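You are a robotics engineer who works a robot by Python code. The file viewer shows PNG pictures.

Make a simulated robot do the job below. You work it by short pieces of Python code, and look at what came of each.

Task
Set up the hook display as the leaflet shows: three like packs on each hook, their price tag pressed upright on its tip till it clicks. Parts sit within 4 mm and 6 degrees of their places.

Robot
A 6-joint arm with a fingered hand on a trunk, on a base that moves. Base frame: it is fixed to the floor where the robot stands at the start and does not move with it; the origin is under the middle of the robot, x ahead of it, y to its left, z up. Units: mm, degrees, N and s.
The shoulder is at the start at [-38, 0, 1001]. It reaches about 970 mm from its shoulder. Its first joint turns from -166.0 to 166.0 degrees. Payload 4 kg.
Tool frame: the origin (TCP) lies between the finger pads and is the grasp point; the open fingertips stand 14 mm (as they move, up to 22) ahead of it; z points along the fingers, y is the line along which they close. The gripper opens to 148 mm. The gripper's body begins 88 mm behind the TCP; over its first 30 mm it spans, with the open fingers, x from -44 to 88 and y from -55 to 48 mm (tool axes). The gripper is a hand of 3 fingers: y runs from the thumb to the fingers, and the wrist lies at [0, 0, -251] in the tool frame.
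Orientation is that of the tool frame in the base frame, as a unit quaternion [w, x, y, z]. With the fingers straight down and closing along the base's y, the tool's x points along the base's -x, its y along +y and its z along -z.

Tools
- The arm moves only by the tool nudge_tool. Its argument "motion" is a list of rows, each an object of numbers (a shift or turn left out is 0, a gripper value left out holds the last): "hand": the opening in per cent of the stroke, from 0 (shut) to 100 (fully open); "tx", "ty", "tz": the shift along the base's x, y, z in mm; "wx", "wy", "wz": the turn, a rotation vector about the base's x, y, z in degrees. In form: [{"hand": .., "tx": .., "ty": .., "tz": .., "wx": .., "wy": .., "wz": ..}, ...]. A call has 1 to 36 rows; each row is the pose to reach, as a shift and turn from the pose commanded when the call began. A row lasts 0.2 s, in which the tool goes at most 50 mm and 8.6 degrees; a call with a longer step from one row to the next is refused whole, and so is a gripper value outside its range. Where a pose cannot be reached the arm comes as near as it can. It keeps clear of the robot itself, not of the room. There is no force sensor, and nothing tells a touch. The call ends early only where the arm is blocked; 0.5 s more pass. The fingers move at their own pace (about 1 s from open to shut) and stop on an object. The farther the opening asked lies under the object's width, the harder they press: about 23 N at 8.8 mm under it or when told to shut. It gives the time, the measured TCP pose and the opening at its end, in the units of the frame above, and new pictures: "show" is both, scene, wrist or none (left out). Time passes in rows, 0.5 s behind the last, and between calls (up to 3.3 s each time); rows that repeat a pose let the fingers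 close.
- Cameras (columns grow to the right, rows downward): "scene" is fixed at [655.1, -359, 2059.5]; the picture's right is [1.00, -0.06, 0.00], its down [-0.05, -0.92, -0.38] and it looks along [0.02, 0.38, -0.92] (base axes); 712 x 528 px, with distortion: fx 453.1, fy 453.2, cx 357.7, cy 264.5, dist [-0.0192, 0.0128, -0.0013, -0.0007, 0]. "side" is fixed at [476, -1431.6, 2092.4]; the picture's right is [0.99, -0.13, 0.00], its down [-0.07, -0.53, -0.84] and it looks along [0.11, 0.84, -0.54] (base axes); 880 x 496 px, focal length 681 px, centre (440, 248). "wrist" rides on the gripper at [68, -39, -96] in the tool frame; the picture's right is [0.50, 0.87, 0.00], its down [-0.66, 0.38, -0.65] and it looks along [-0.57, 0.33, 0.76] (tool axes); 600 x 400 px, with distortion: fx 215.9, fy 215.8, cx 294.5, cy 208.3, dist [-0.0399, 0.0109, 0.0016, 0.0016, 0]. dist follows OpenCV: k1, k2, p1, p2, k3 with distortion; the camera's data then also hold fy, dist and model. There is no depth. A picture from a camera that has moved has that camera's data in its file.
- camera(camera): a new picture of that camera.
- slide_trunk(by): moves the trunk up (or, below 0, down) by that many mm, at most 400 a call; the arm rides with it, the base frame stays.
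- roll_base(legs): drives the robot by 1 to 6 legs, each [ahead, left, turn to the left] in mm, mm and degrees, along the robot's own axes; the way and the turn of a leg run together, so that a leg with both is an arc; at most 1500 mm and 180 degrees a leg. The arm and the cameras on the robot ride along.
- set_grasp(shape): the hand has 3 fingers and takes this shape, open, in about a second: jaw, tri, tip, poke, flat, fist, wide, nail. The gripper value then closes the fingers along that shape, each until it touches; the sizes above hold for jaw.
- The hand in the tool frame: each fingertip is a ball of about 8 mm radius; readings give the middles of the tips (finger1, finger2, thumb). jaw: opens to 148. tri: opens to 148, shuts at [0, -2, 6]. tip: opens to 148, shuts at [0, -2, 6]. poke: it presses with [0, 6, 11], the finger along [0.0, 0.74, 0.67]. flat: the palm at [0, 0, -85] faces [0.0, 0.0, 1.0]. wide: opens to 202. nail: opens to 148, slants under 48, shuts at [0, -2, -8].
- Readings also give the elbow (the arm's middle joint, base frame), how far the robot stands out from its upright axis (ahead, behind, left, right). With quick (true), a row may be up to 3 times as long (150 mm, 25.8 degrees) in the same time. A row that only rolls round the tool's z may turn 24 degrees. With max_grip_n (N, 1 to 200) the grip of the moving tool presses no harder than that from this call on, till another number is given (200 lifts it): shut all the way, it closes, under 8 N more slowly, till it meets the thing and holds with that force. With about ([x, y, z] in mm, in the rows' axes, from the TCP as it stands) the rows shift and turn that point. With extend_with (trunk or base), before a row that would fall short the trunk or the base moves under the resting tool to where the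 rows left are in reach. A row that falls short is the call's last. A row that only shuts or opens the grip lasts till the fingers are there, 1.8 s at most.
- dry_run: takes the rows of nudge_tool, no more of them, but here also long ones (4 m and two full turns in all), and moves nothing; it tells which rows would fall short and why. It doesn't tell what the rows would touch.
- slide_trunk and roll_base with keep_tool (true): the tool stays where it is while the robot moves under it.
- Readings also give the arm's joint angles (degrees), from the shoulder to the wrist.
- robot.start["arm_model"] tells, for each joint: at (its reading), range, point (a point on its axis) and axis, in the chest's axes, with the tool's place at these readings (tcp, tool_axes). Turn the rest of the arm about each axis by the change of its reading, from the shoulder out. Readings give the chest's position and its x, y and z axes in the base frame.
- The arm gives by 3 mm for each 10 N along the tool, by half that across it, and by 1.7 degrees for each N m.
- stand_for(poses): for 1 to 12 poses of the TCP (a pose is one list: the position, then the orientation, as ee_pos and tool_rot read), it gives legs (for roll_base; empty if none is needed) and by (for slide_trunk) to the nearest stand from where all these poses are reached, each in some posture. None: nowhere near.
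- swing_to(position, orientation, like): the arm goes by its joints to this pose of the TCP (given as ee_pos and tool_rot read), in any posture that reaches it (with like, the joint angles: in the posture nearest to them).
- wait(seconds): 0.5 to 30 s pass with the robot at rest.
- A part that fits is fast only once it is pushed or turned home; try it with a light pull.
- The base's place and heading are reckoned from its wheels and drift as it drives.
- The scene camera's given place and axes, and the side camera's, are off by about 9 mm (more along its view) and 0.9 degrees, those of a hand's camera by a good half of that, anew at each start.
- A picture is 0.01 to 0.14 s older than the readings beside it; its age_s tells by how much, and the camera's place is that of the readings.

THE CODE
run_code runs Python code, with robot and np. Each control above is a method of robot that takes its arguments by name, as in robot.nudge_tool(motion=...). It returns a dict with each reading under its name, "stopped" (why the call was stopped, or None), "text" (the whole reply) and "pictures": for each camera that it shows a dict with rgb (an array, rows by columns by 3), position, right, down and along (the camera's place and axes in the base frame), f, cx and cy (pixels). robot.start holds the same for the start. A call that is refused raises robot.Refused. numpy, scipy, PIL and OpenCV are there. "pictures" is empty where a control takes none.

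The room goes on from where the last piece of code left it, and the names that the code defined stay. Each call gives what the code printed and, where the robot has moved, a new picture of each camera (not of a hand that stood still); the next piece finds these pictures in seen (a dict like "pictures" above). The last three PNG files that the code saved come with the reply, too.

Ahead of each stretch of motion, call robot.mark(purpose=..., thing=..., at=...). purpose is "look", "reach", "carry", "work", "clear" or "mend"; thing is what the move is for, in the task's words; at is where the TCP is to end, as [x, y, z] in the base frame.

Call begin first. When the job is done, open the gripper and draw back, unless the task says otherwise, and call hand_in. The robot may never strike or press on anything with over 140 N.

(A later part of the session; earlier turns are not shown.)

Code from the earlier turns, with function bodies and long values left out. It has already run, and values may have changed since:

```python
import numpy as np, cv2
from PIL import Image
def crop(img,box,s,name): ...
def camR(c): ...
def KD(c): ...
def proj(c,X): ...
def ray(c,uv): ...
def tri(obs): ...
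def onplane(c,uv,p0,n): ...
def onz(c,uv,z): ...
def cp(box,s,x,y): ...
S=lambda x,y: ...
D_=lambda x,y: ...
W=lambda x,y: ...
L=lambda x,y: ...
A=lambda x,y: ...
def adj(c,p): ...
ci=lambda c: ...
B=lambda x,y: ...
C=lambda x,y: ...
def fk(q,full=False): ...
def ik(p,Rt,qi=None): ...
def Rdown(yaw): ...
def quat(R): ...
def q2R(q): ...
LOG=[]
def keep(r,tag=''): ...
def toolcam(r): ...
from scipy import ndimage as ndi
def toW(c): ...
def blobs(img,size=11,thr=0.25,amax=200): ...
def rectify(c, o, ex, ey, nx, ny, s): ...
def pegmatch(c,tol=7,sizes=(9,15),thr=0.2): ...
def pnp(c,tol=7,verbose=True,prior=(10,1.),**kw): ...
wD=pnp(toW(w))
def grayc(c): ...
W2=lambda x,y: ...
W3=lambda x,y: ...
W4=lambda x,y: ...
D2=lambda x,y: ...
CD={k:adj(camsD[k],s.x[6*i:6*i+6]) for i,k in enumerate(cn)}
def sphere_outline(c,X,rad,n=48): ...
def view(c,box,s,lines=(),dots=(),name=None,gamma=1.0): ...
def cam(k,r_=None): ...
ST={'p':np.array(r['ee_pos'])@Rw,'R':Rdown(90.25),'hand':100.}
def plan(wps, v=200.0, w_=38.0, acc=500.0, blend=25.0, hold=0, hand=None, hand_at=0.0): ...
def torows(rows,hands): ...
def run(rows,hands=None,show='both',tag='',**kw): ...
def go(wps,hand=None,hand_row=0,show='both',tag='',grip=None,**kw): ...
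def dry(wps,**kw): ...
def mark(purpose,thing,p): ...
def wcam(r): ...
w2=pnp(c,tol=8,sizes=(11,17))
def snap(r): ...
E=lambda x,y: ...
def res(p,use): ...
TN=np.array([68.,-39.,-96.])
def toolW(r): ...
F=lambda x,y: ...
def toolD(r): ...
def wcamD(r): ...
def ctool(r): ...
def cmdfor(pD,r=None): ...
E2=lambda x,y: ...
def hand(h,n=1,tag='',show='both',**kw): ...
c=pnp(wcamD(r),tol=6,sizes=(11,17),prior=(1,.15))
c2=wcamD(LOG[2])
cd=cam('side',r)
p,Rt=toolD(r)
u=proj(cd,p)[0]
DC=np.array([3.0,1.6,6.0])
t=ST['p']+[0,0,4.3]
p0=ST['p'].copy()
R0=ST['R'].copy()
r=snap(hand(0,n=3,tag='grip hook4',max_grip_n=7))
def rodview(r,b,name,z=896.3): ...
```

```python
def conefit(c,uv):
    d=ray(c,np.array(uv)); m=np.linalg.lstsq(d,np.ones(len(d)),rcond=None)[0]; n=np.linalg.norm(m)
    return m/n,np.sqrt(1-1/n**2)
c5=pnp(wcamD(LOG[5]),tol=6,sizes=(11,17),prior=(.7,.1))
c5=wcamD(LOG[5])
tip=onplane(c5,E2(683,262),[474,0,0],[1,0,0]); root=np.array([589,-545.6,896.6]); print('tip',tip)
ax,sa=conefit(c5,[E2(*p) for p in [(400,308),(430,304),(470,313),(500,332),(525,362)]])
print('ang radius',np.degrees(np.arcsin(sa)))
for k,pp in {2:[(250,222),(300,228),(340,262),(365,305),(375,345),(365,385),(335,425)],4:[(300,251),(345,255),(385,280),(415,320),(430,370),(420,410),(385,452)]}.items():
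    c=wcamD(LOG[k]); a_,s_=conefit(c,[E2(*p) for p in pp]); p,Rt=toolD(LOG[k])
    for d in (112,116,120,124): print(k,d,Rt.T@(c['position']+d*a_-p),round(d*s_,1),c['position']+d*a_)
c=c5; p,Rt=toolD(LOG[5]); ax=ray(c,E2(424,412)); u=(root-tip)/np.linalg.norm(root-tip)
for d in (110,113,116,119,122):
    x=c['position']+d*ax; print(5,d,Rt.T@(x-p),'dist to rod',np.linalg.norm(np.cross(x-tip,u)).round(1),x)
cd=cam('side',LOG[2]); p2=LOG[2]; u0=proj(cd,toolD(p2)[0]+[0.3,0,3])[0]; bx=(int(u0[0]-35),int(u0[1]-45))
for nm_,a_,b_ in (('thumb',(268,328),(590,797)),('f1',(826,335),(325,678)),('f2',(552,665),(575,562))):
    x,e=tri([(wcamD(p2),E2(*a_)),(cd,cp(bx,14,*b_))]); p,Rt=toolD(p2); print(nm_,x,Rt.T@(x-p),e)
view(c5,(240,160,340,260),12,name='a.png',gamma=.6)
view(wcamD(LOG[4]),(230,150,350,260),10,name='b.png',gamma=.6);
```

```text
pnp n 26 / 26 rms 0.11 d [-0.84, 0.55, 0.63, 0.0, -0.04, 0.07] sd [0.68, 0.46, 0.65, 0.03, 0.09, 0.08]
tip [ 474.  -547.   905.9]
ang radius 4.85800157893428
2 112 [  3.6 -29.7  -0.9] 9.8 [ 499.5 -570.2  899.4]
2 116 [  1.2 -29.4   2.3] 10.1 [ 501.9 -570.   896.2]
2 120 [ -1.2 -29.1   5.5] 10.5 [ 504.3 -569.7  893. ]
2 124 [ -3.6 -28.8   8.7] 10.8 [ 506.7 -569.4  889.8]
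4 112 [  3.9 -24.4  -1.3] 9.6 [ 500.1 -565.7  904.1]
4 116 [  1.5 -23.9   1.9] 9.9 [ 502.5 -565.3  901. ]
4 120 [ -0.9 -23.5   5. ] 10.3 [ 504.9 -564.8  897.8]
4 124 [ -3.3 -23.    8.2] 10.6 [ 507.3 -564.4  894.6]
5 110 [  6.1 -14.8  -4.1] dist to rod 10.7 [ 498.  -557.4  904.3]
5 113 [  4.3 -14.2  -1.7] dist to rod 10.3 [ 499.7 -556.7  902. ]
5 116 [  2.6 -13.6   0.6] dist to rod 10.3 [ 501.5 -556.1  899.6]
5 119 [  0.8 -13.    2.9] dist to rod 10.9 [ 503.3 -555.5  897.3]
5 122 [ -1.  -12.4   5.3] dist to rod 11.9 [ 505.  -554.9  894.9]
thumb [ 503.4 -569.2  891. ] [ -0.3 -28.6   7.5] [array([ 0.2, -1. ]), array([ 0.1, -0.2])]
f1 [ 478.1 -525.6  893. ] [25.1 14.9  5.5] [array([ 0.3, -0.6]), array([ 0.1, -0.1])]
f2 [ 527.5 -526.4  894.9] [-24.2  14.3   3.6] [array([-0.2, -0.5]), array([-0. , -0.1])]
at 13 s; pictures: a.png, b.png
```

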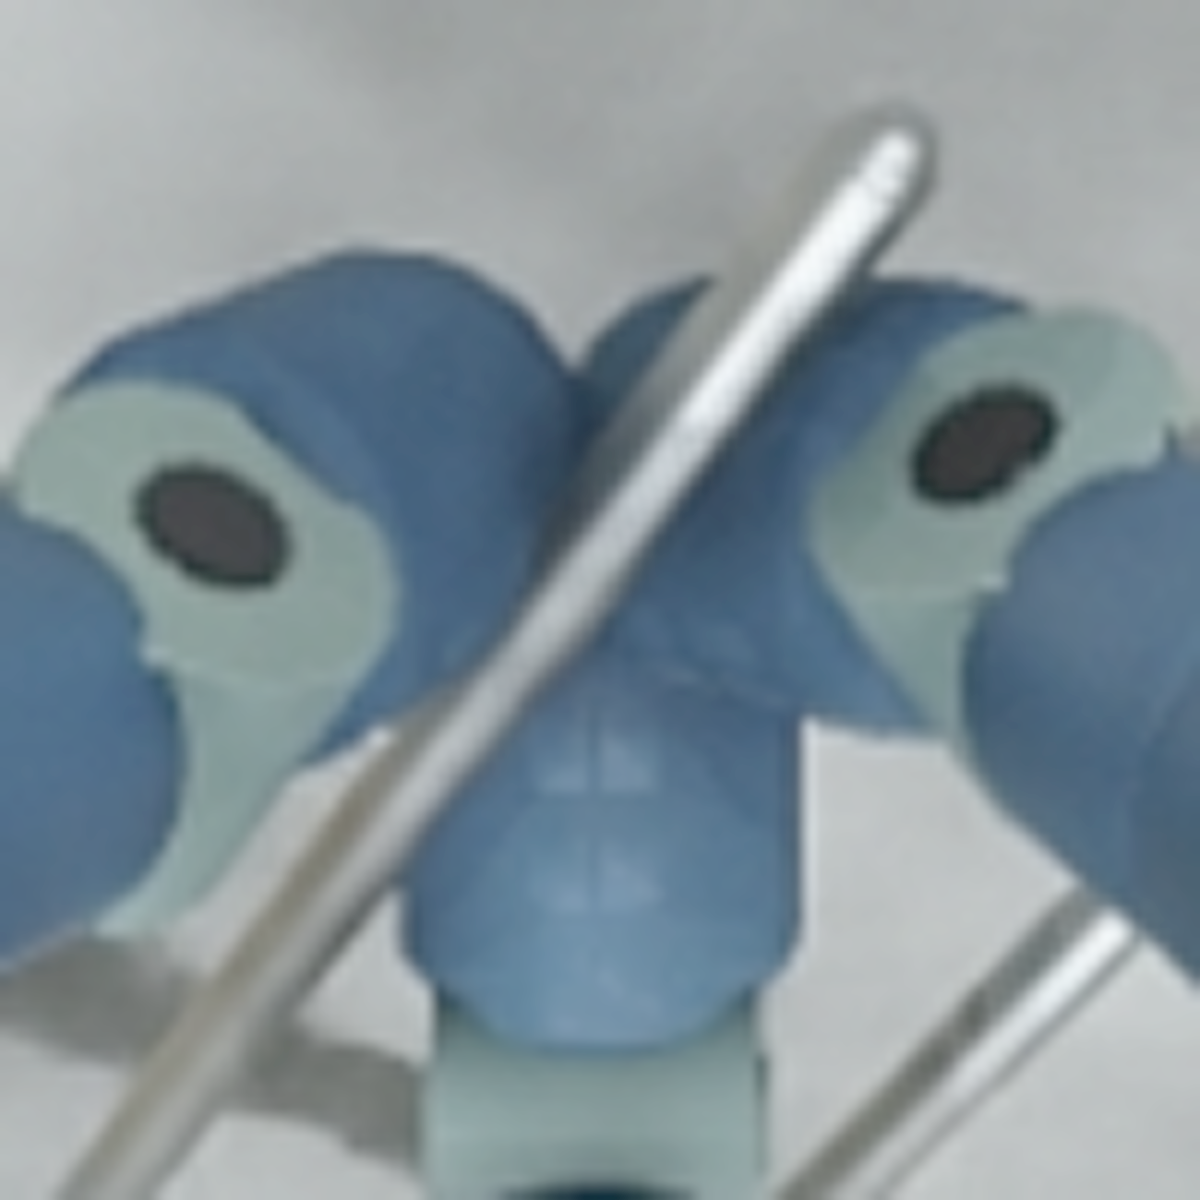

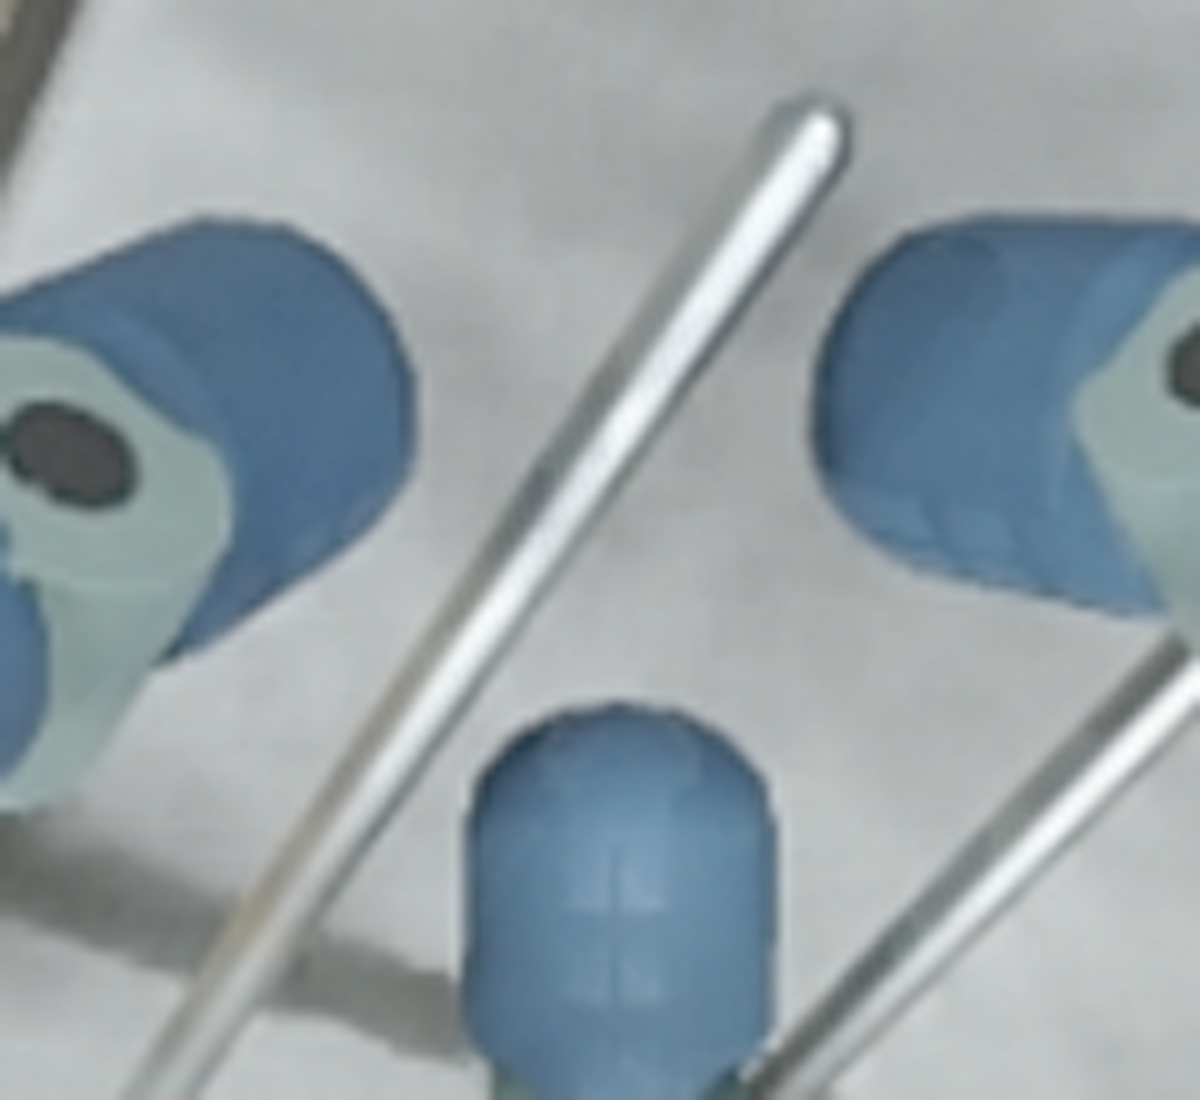

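```python
t=ST['p']+[0,0.5,3.0]
mark('mend','hook',t)
p0=ST['p'].copy();R0=ST['R'].copy()
r=snap(run([(p0,R0),(t,R0),(t,R0)],[16,None,None],tag='regrip open',max_grip_n=12))
print(toolD(r)[0],r['fingertips'])
r=snap(hand(7.5,n=2,tag='grip hook4'))
print(toolD(r)[0],r['fingertips'])
rodview(LOG[-2],-545.7,'a.png'); rodview(r,-545.7,'b.png')
```

```text
[6] regrip open t=14.7 rows=3 cmd [ 501.4 -541.3  898.1] meas-cmd [ 0.5 -1.5 -0.2] rot [0.0, 0.0, -0.23] gap 24.9 stopped None
[ 504.4 -540.   905.3] [[17.0, 10.2, 6.8], [-17.1, 10.2, 5.9], [0.3, -19.7, 6.1]]
[7] grip hook4 t=16.4 rows=2 cmd [ 501.4 -541.3  898.1] meas-cmd [ 0.4 -1.9  0.3] rot [0.0, 0.0, -0.23] gap 11.7 stopped None
[ 504.3 -540.3  905.7] [[7.1, 3.8, 2.9], [-7.5, 5.0, 2.7], [0.1, -12.5, 4.6]]
at 16 s; pictures: scene, wrist, side, a.png, b.png
```

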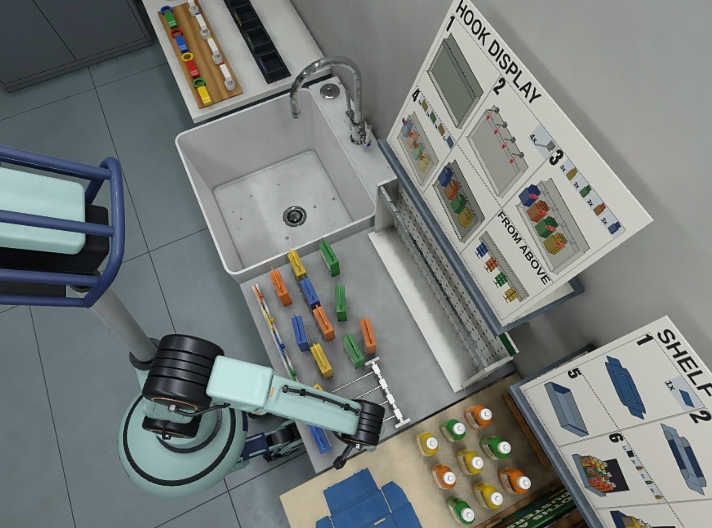

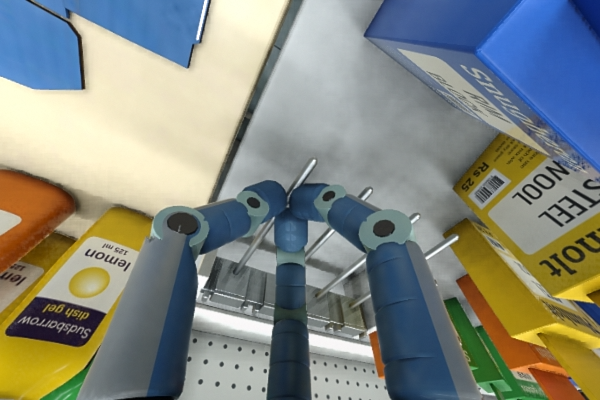

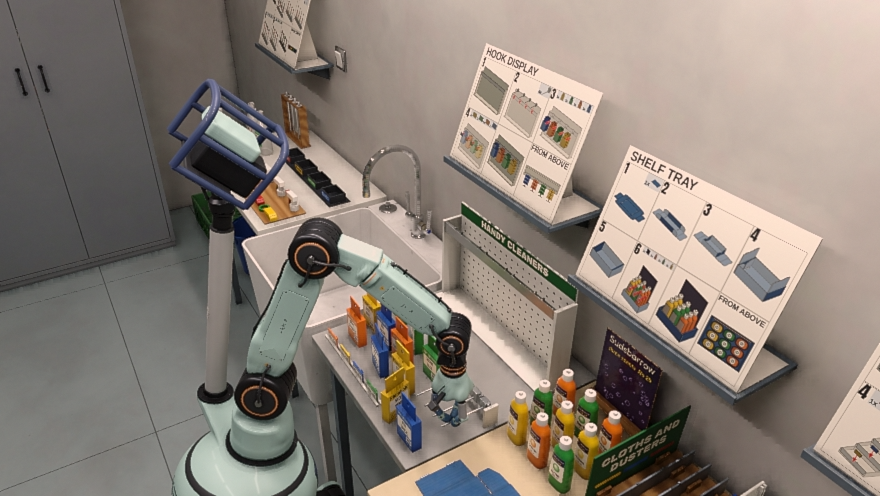

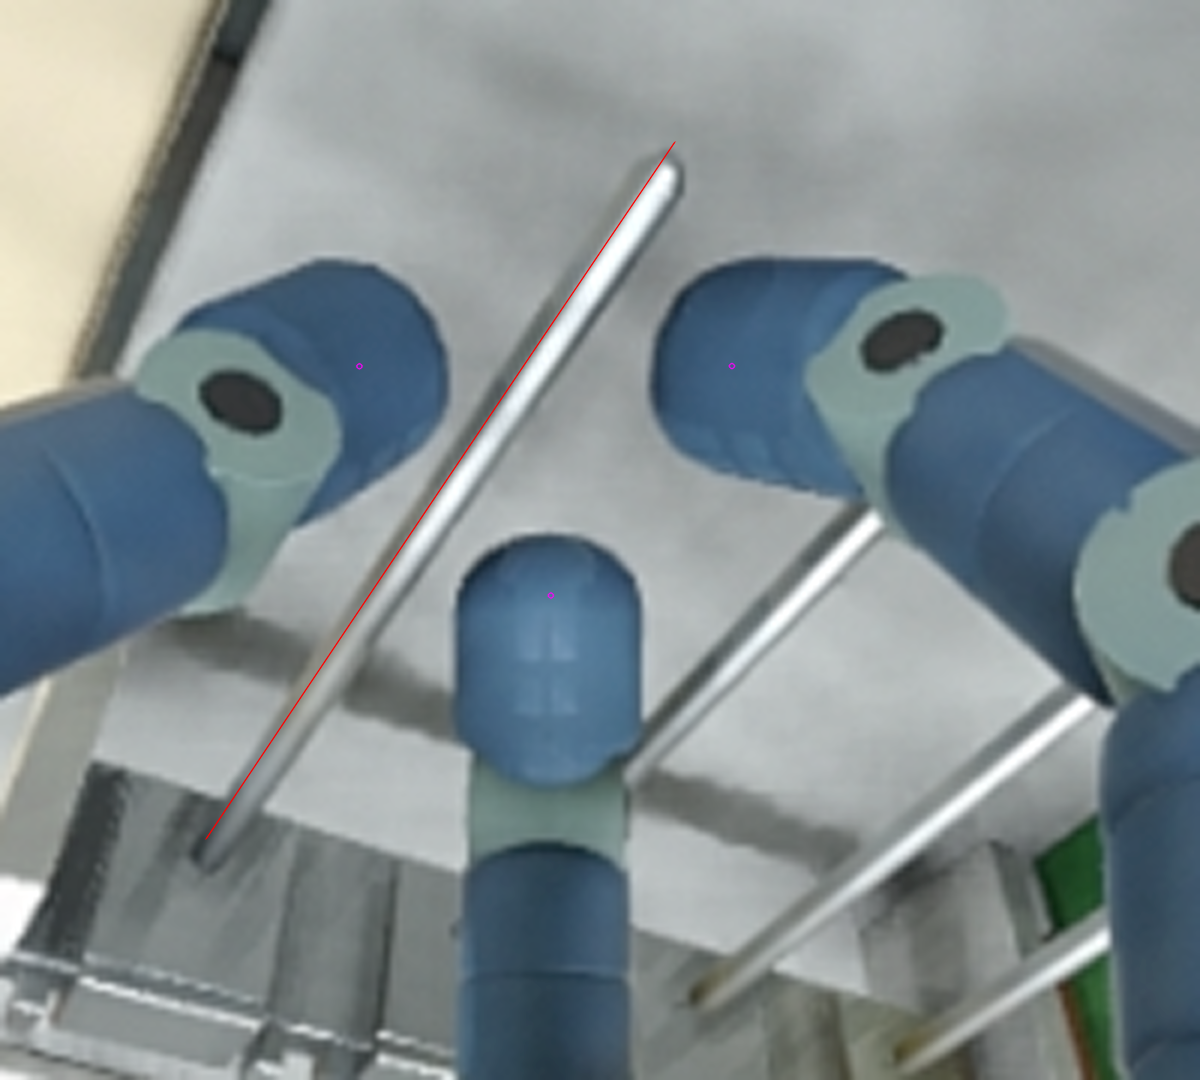

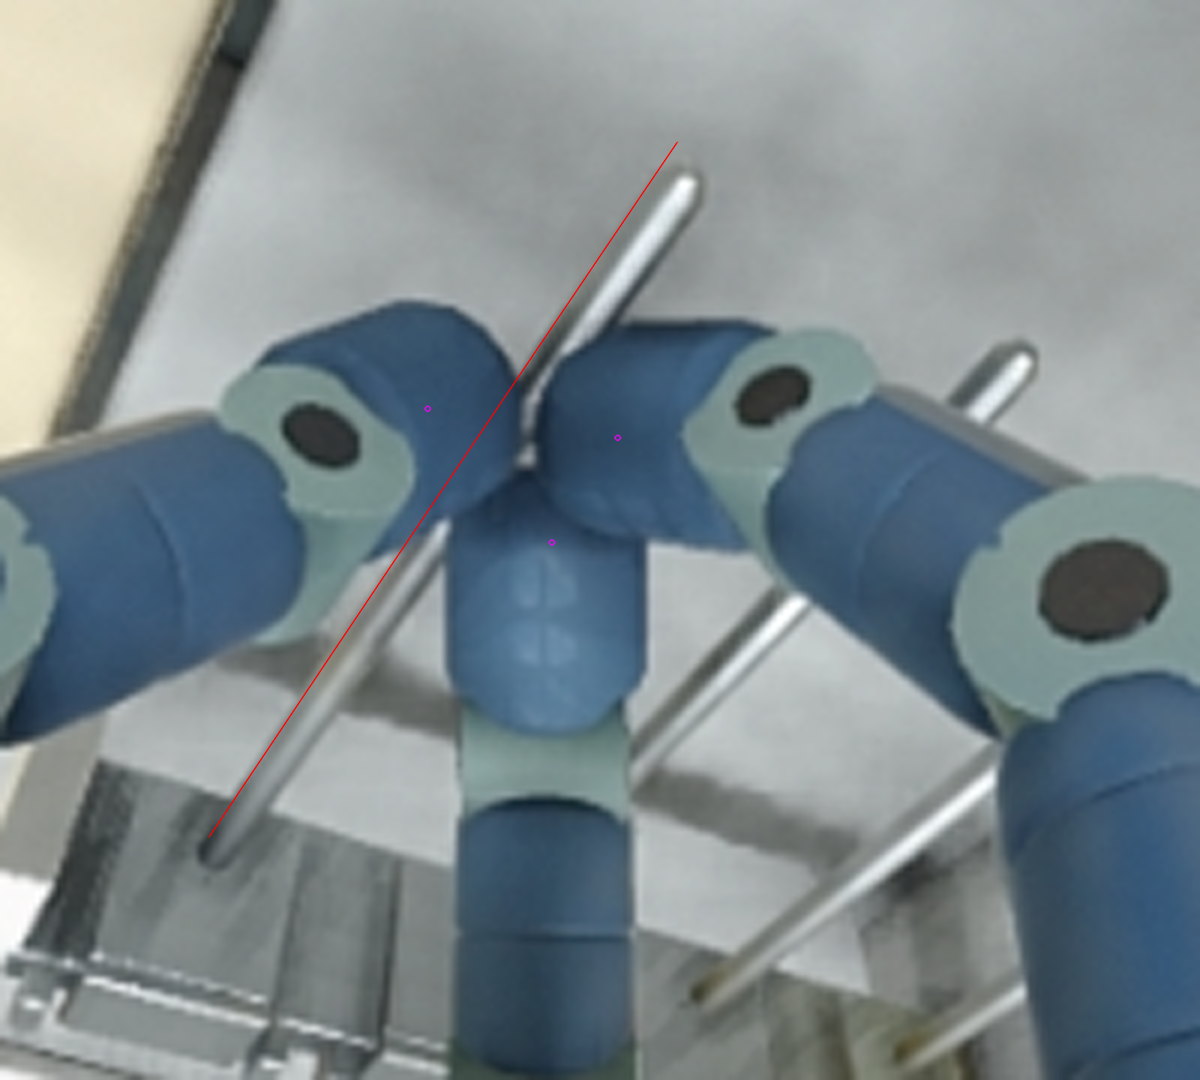

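```python
r=snap(hand(2.5,n=2,tag='squeeze hook4'))
print(toolD(r)[0],r['fingertips'])
rodview(r,-545.7,'b.png')
```

```text
[8] squeeze hook4 t=17.0 rows=2 cmd [ 501.4 -541.3  898.1] meas-cmd [-0.6 -2.7  1.8] rot [0.0, 0.0, -0.23] gap 9.7 stopped None
[ 503.3 -541.5  905.5] [[7.0, 4.2, 4.4], [-7.5, 5.0, 2.7], [-0.3, -11.4, 5.3]]
at 17 s; pictures: scene, wrist, side, b.png
```

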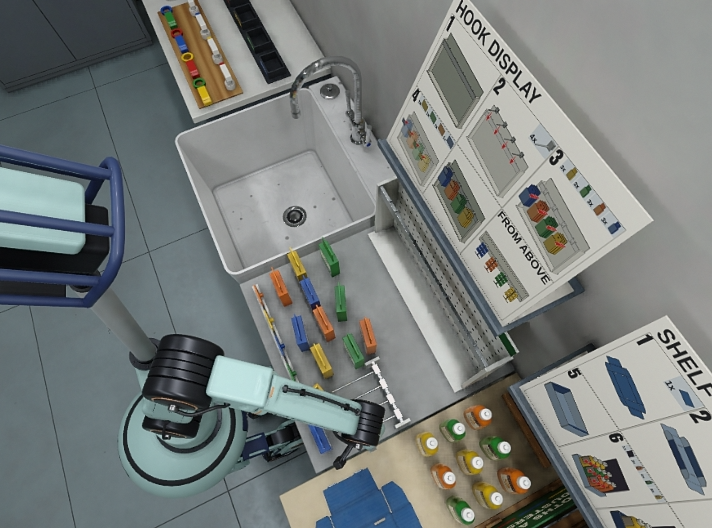

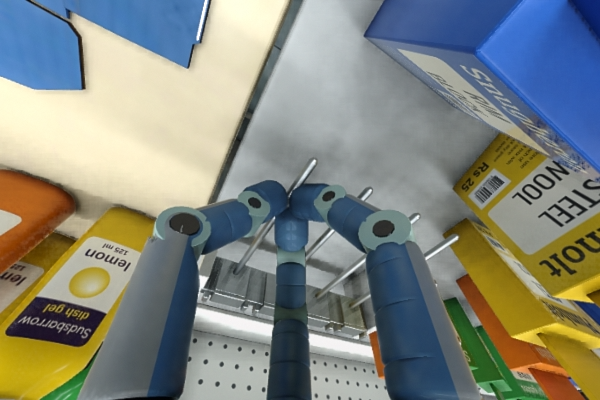

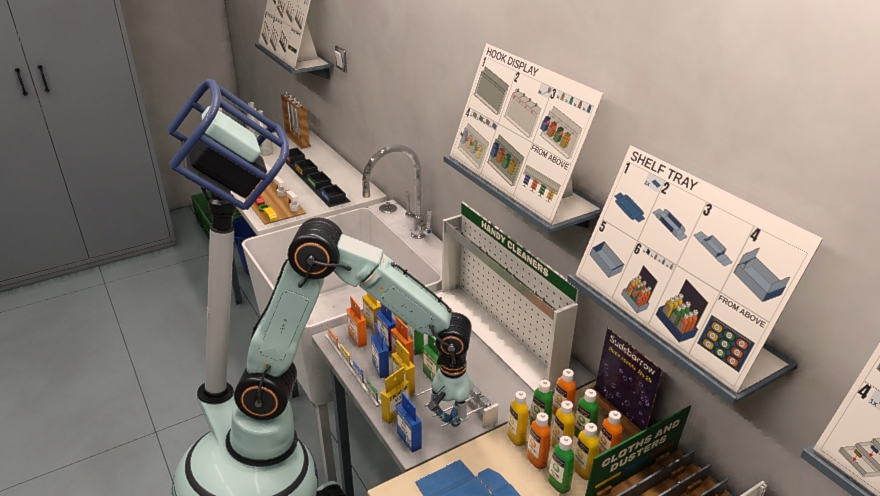

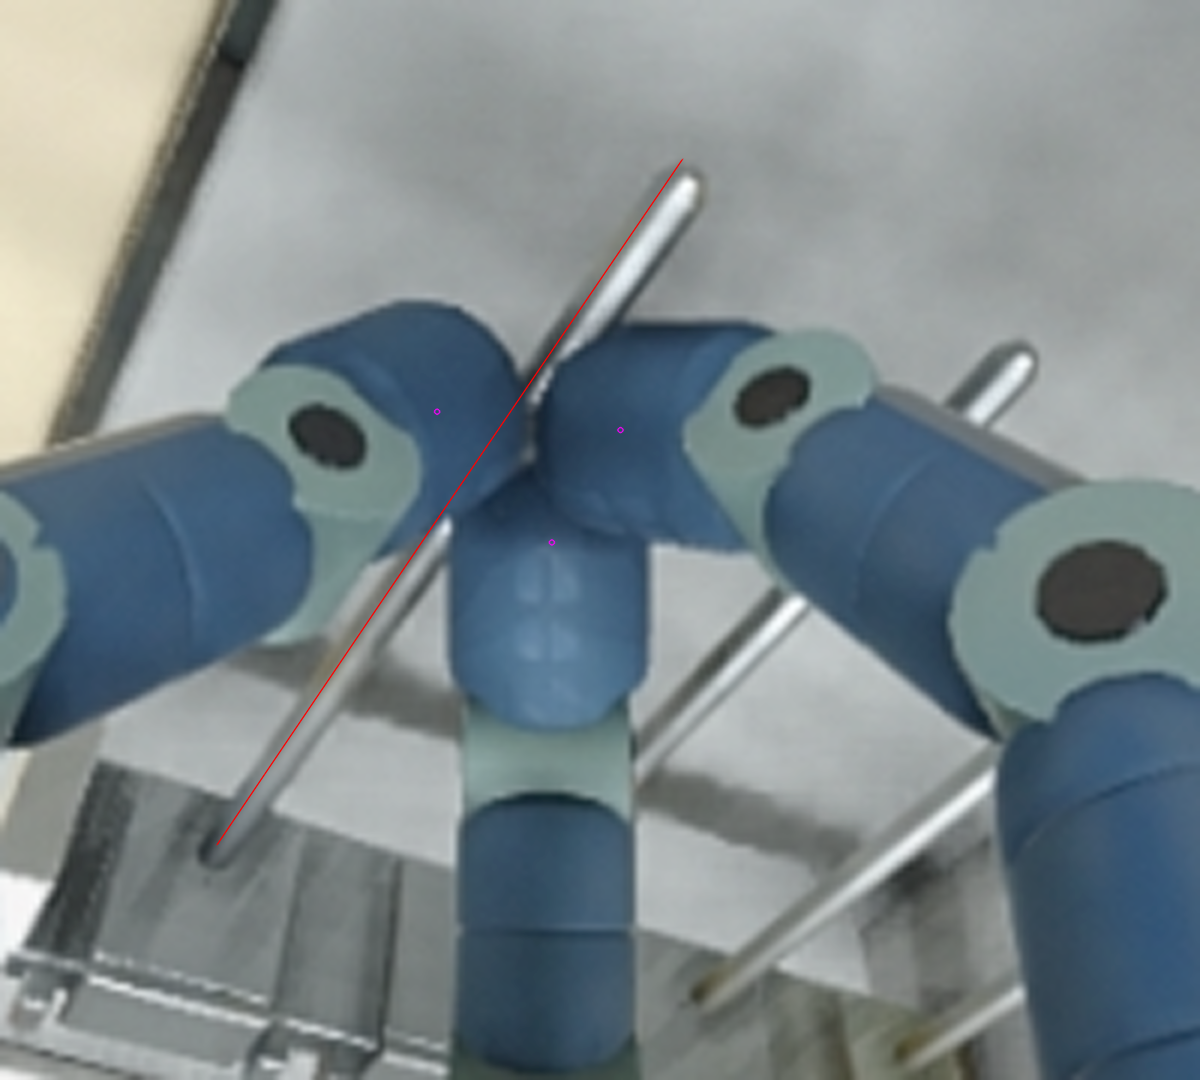

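```python
t=ST['p']+[0,0,12]
mark('carry','hook',[686,-481,1100])
r=snap(go([(t,None,30)],tag='lift a bit'))
print(toolD(r)[0],r['fingertips'])
def sideview(r,pD,name,box=(-45,-40,55,30),s=12,lines=(),dots=(),k='side',gamma=.75):
    cd=cam(k,r); u=proj(cd,pD)[0]; b=(int(u[0]+box[0]),int(u[1]+box[1]),int(u[0]+box[0])+box[2]-box[0],int(u[1]+box[1])+box[3]-box[1])
    view(cd,b,s,[proj(cd,l) for l in lines],[proj(cd,d)[0] for d in dots],name=name,gamma=gamma); return b
view(wcamD(r),(200,130,400,330),6,name='b.png',gamma=.8)
sideview(r,[530,-546,900],'a.png',lines=[[[472,-545.7,896.3],[589,-545.7,896.3]]])
```

```text
[9] lift a bit t=18.1 rows=3 cmd [ 501.4 -541.3  910.1] meas-cmd [-0.5 -1.2  0.7] rot [0.0, 0.0, -0.23] gap 7.4 stopped None
[ 502.  -540.1  917.3] [[7.0, 4.2, 4.4], [-6.6, 3.7, 4.3], [-0.2, -9.9, 4.8]]
at 18 s; pictures: scene, wrist, side, b.png, a.png
```

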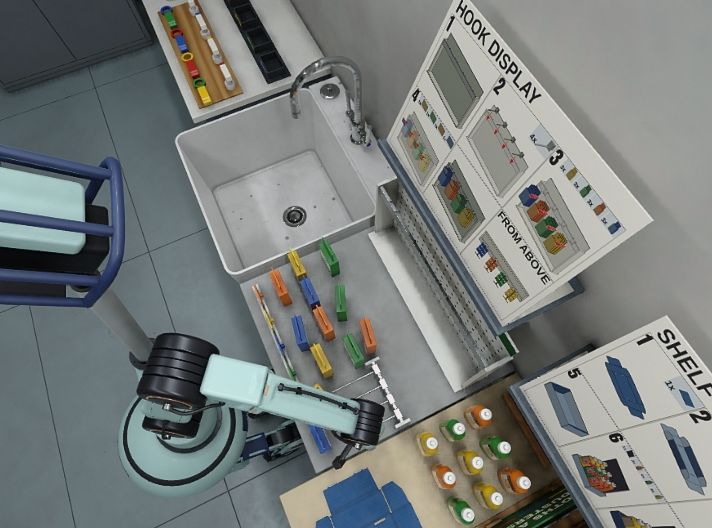

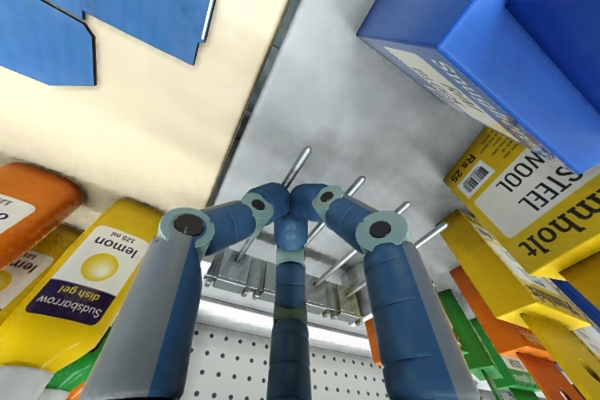

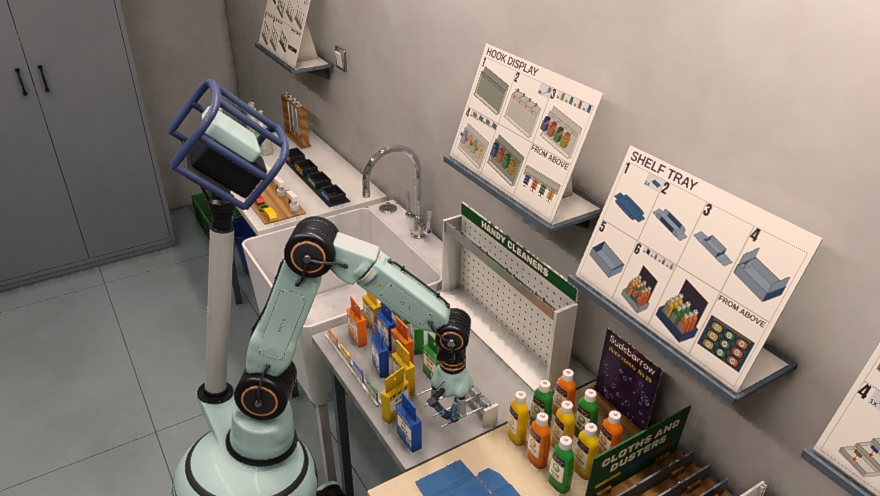

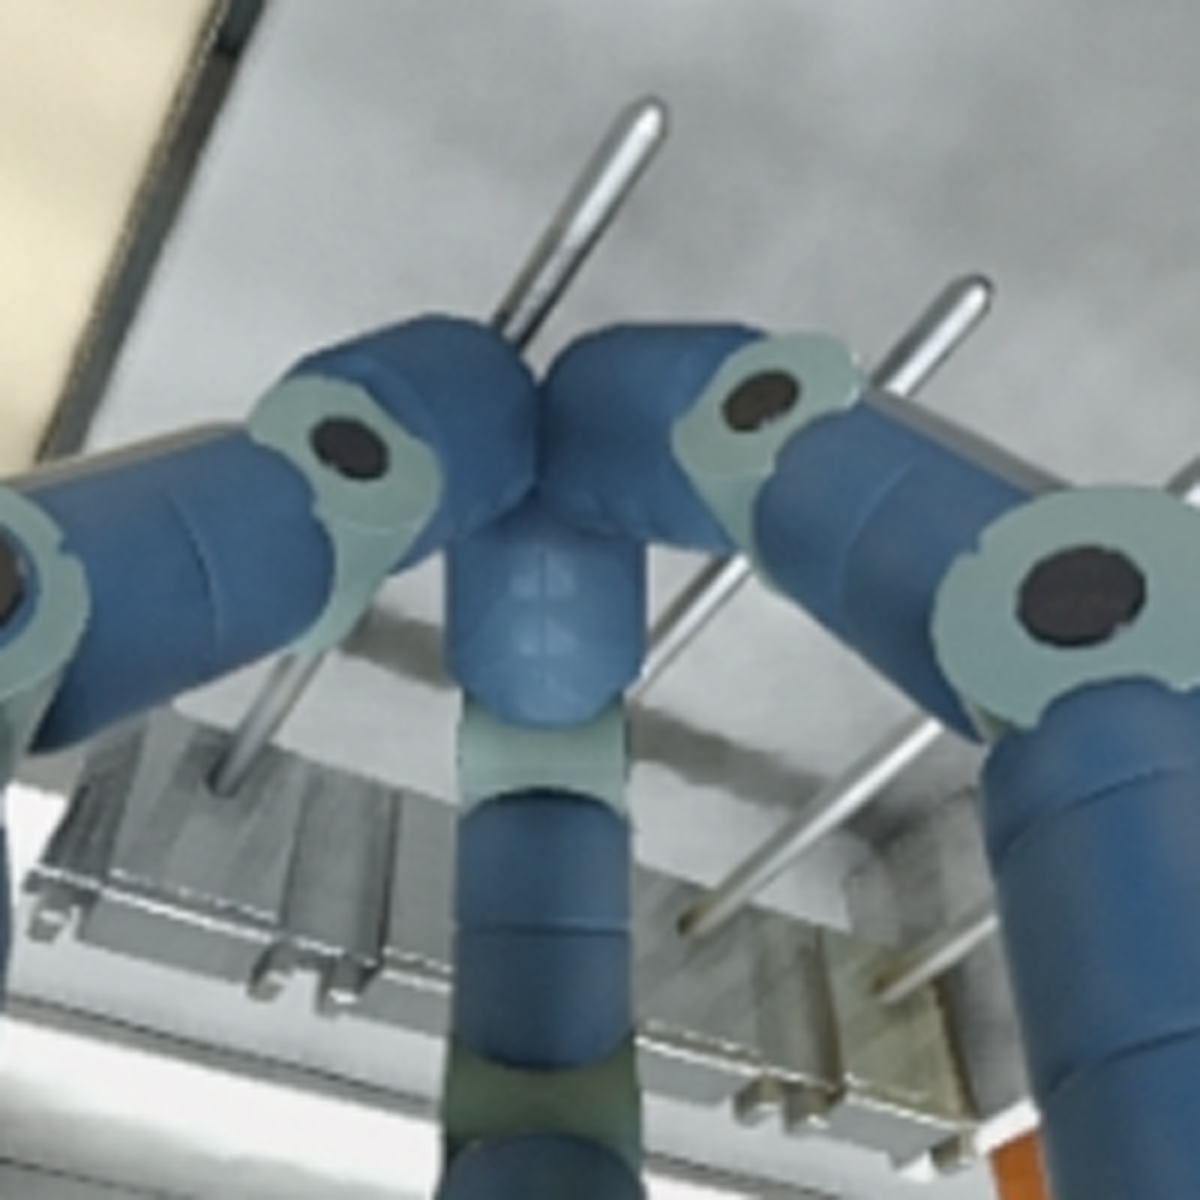

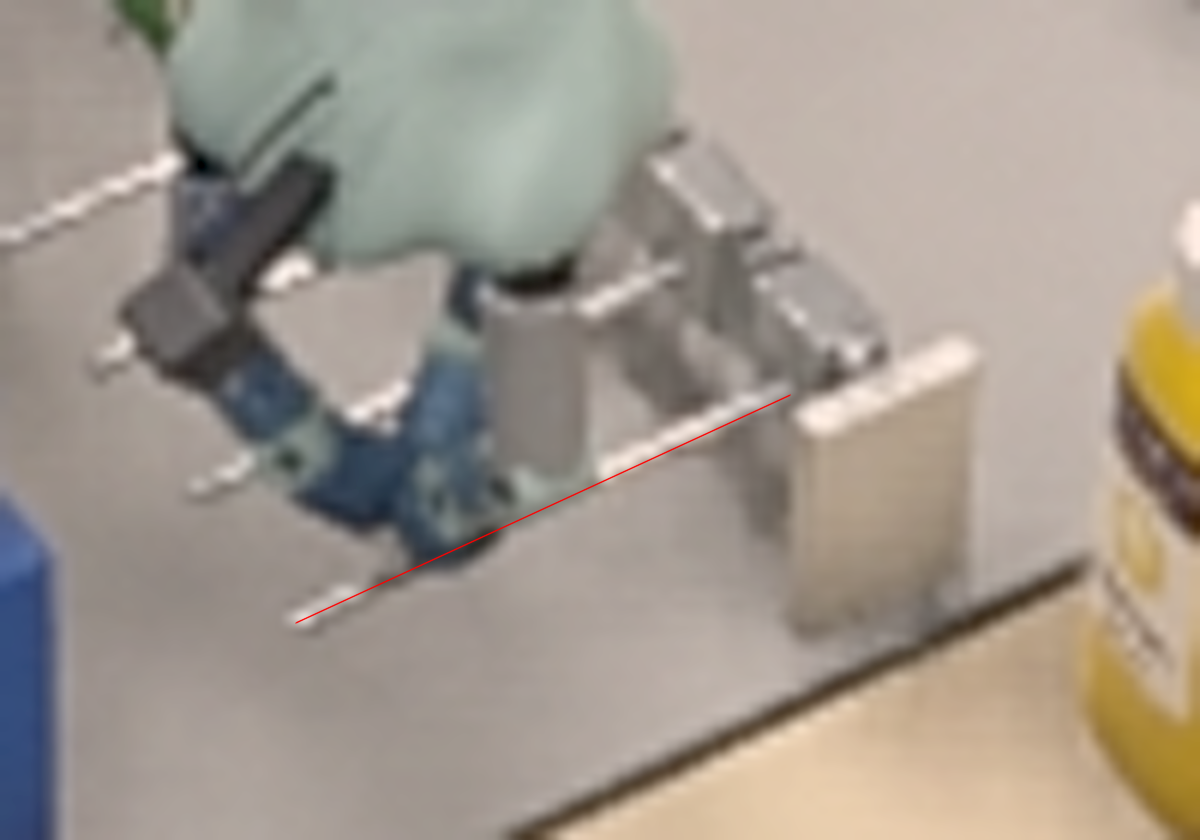

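```python
def hubs(r):
    g=r['pictures']['wrist']['rgb'].astype(float); m=(g.max(2)<75)&(np.ptp(g,axis=2)<28)
    lab,n=ndi.label(ndi.binary_opening(m,np.ones((3,3)))); out=[]
    for i in range(1,n+1):
        yy,xx=np.nonzero(lab==i)
        if 40<len(xx)<900:
            ring=ndi.binary_dilation(lab==i,iterations=4)&~ndi.binary_dilation(lab==i,iterations=2); col=g[ring].mean(0)
            if col[1]>col[0]+10 and col[1]>100: out.append((xx.mean(),yy.mean(),len(xx)))
    return out
for k in (0,1,2,4,6,7,9):
    c=ctool(LOG[k]); o=[]
    for u,v,n in hubs(LOG[k]):
        if u<290: o.append(onplane(c,(u,v),[10,0,0],[1,0,0]).round(1).tolist())
    print(k,LOG[k]['fingertips'][2],o)
# best poses for the close pictures
CP={}
for k in (2,4,6,9):
    c=wcamD(LOG[k]); c['position']=LOG[k]['cmd'][0]+[2.3,1.3,7.3]+toolD(LOG[k])[1]@(TN+DC)
    CP[k]=pnp(c,tol=6,sizes=(11,17),prior=(.7,.1))
view(CP[6],(180,240,400,350),6,name='a.png',gamma=.9)
view(wD,(125,15,245,115),11,name='b.png',gamma=2.5)
view(CD['sd'],(440,355,505,432),16,name='c.png',gamma=.9);
```

```text
0 [0.4, -82.1, 5.9] [[10.0, -75.8, -18.6], [10.0, -64.5, -48.2]]
1 [0.3, -21.4, 5.3] [[10.0, -30.9, -17.8], [10.0, -51.6, -42.0], [10.0, -62.4, -60.4]]
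2 [0.5, -26.5, 6.3] [[10.0, -135.7, 42.9], [10.0, -122.4, 24.9], [10.0, -35.9, -16.9], [10.0, -54.2, -42.9], [10.0, -44.9, -49.1]]
4 [0.5, -21.5, 5.3] [[10.0, -133.7, 46.1], [10.0, -117.8, 23.9], [10.0, -31.5, -16.8], [10.0, -51.0, -41.8]]
6 [0.3, -19.7, 6.1] [[10.0, -30.0, -16.8], [10.0, -49.8, -41.5], [10.0, -27.2, -37.8]]
7 [0.1, -12.5, 4.6] [[10.0, -23.8, -16.9], [10.0, -44.9, -40.5]]
9 [-0.2, -9.9, 4.8] [[10.0, -21.4, -17.0], [10.0, -43.0, -40.2]]
pnp n 31 / 31 rms 0.08 d [-0.07, -0.06, -0.43, -0.02, 0.08, -0.03] sd [0.43, 0.32, 0.65, 0.02, 0.09, 0.05]
pnp n 32 / 32 rms 0.08 d [-1.04, -0.82, 0.18, 0.06, -0.01, 0.05] sd [0.61, 0.44, 0.5, 0.02, 0.07, 0.07]
pnp n 33 / 33 rms 0.09 d [-0.19, -0.24, -0.28, -0.02, 0.03, -0.05] sd [0.44, 0.33, 0.53, 0.02, 0.07, 0.05]
pnp n 37 / 37 rms 0.08 d [-0.91, 0.07, -0.09, 0.01, 0.01, 0.04] sd [0.54, 0.37, 0.49, 0.02, 0.07, 0.06]
at 18 s; pictures: a.png, b.png, c.png
```

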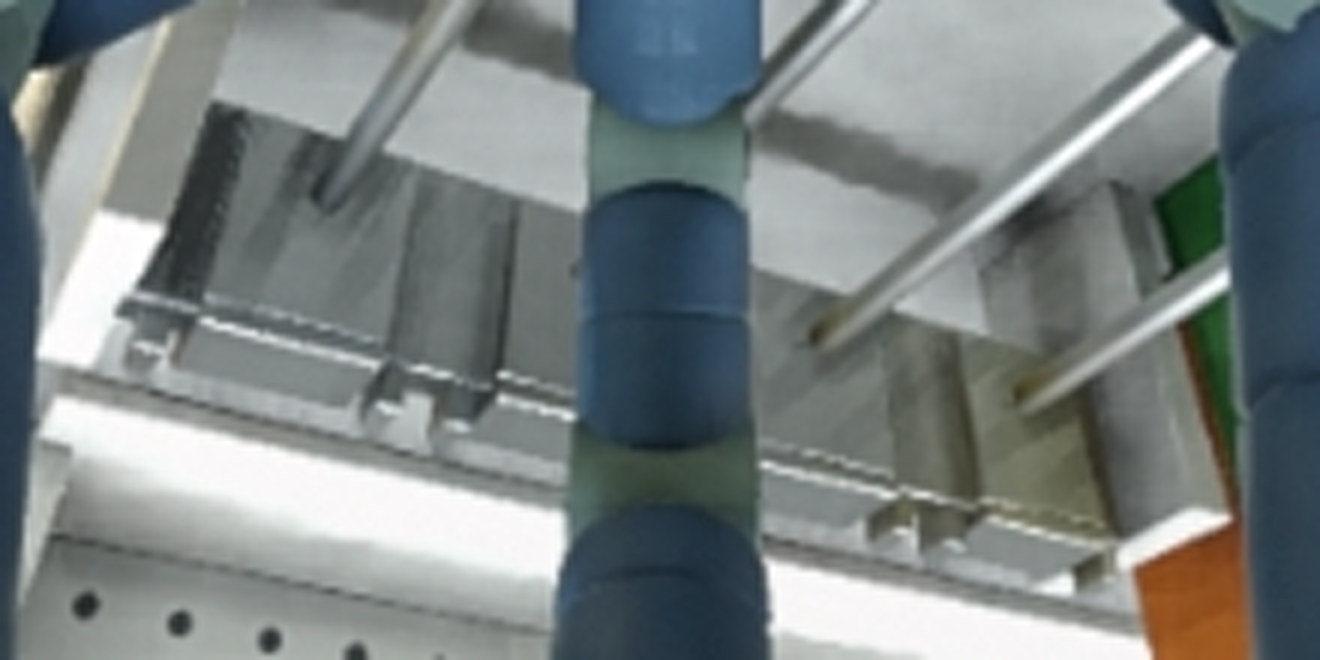

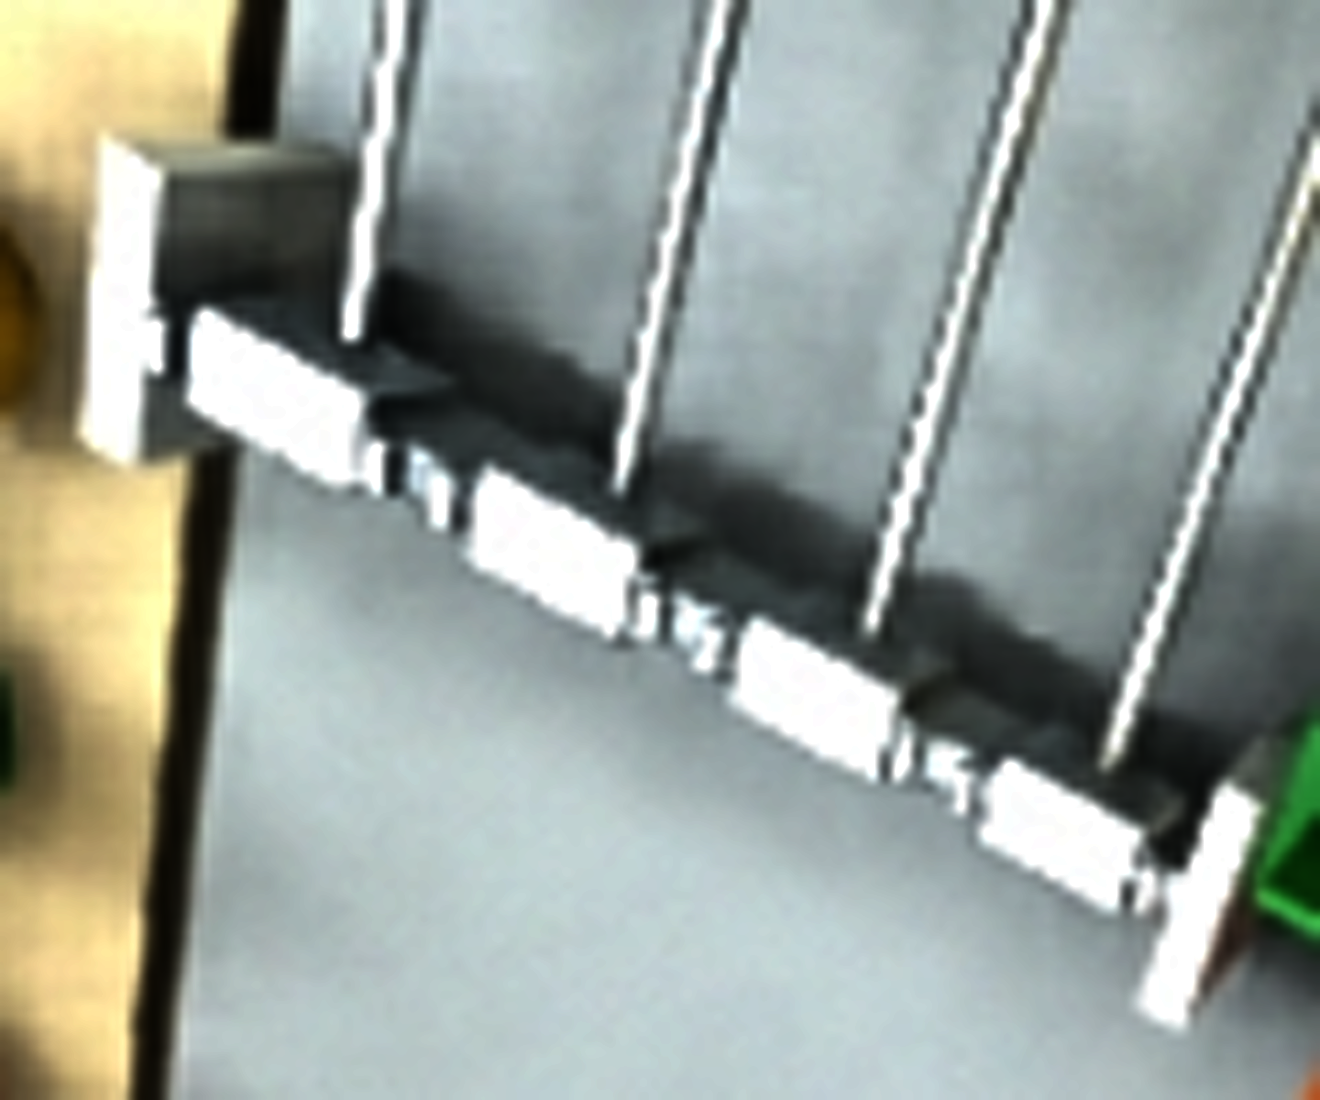

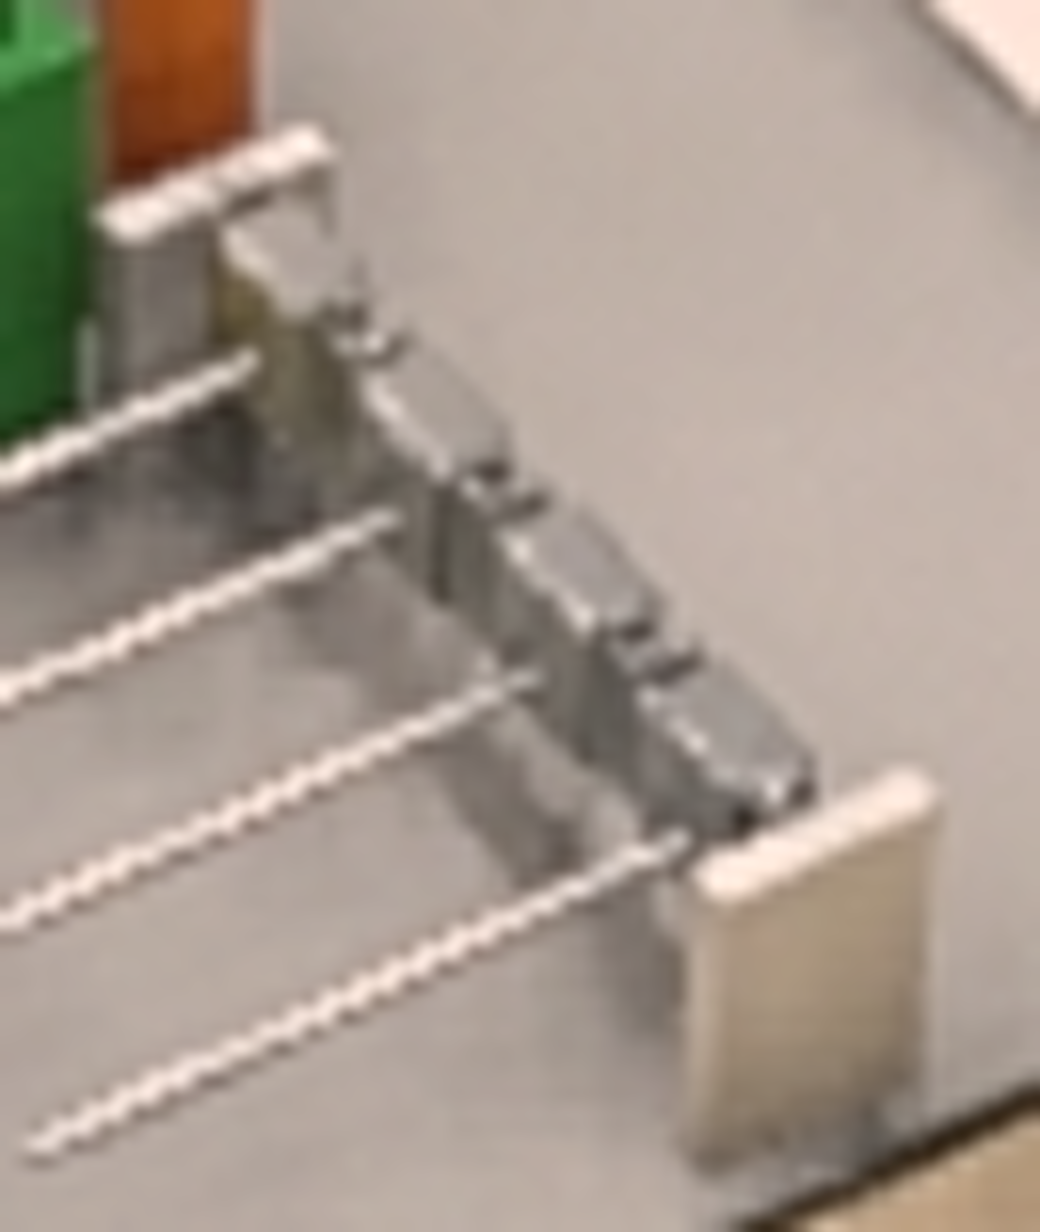

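```python
A6=lambda x,y:cp((180,240),6,x,y); B1=lambda x,y:cp((125,15),11,x,y); C1=lambda x,y:cp((440,355),16,x,y)
c6=CP[6]; sdc=CD['sd']
for n_,o in {'top front right4':[(c6,A6(202,317)),(wD,B1(197,308))],
'top front left4':[(c6,A6(383,360)),(wD,B1(365,399))],
'top back right4':[(c6,A6(183,366)),(wD,B1(187,399))],
'top back left4':[(c6,A6(362,405)),(wD,B1(345,489))],
'bottom front left4':[(c6,A6(417,168)),(wD,B1(462,378))],
'top front right1':[(c6,A6(983,509)),(wD,B1(1008,757))],
'top front left1':[(c6,A6(1114,542)),(wD,B1(1146,836))],
'top front left2':[(c6,A6(898,488)),(wD,B1(902,708))],
'endR top front in':[(c6,A6(164,226)),(wD,B1(163,170))],
'endR top front out':[(c6,A6(97,207)),(wD,B1(106,136)),(sdc,C1(722,904))],
'endR top back out':[(wD,B1(80,437)),(sdc,C1(940,795))],
'endL top front in':[(c6,A6(1192,505)),(wD,B1(1229,781)),(sdc,C1(128,245))],
'endL top back in':[(c6,A6(1113,550)),(wD,B1(1138,1007)),(sdc,C1(338,152))],
'endL bottom front in':[(c6,A6(1115,180)),(wD,B1(1262,738))],
'root4':[(c6,A6(325,194)),(wD,B1(352,338))],'root2':[(c6,A6(822,334)),(wD,B1(871,632))],'root1':[(c6,A6(1028,397)),(wD,B1(1110,768))]}.items(): print(n_,*tri(o))
ims=[rectify(c,[590,-385,930],[0,-1,0],[0,0,-1],200,60,6) for c in (CP[2],CP[6],CP[9],w2)]
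Image.fromarray((255*(np.vstack(ims)/255.)**.8).astype(np.uint8)).save('a.png')
```

```text
top front right4 [ 589.  -556.8  918.6] [array([-0.5,  0.2]), array([0.3, 0. ])]
top front left4 [ 588.7 -533.9  918.2] [array([-0.5,  0.2]), array([ 0.3, -0. ])]
top back right4 [ 600.9 -556.   919.7] [array([-1. ,  0.4]), array([0.5, 0. ])]
top back left4 [ 600.8 -533.2  919.6] [array([-1.9,  0.9]), array([ 1. , -0.1])]
bottom front left4 [ 587.9 -533.7  890.1] [array([ 0.4, -0.2]), array([-0.2,  0. ])]
top front right1 [ 589.5 -437.4  916.8] [array([ 0.5, -0.3]), array([-0.3,  0.1])]
top front left1 [ 588.6 -413.6  918. ] [array([-0.3,  0.2]), array([ 0.2, -0.1])]
top front left2 [ 590.2 -453.5  917. ] [array([-0.3,  0.2]), array([ 0.2, -0.1])]
endR top front in [ 575.8 -565.   915.6] [array([ 0.5, -0.2]), array([-0.3, -0. ])]
endR top front out [ 575.9 -572.6  915.2] [array([ 0.5, -0.6]), array([-0.4,  0. ]), array([-0. , -0.1])]
endR top back out [ 615.6 -572.3  916. ] [array([-0.1,  0.1]), array([-0.1,  0. ])]
endL top front in [ 576.7 -406.1  914.1] [array([ 0.5, -0.9]), array([-0.5,  0.2]), array([-0.1, -0.2])]
endL top back in [ 612.8 -402.8  913.1] [array([-9.3,  3.6]), array([ 2.7, -0.8]), array([-2.1,  0.2])]
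endL bottom front in [ 578.8 -407.5  858.2] [array([-3. ,  1.8]), array([ 1.6, -1.2])]
root4 [ 588.2 -545.7  898.3] [array([-0.,  0.]), array([ 0., -0.])]
root2 [ 588.6 -466.   897. ] [array([-0.,  0.]), array([ 0., -0.])]
root1 [ 588.6 -425.5  897.5] [array([ 0., -0.]), array([-0.,  0.])]
at 18 s; pictures: a.png
```

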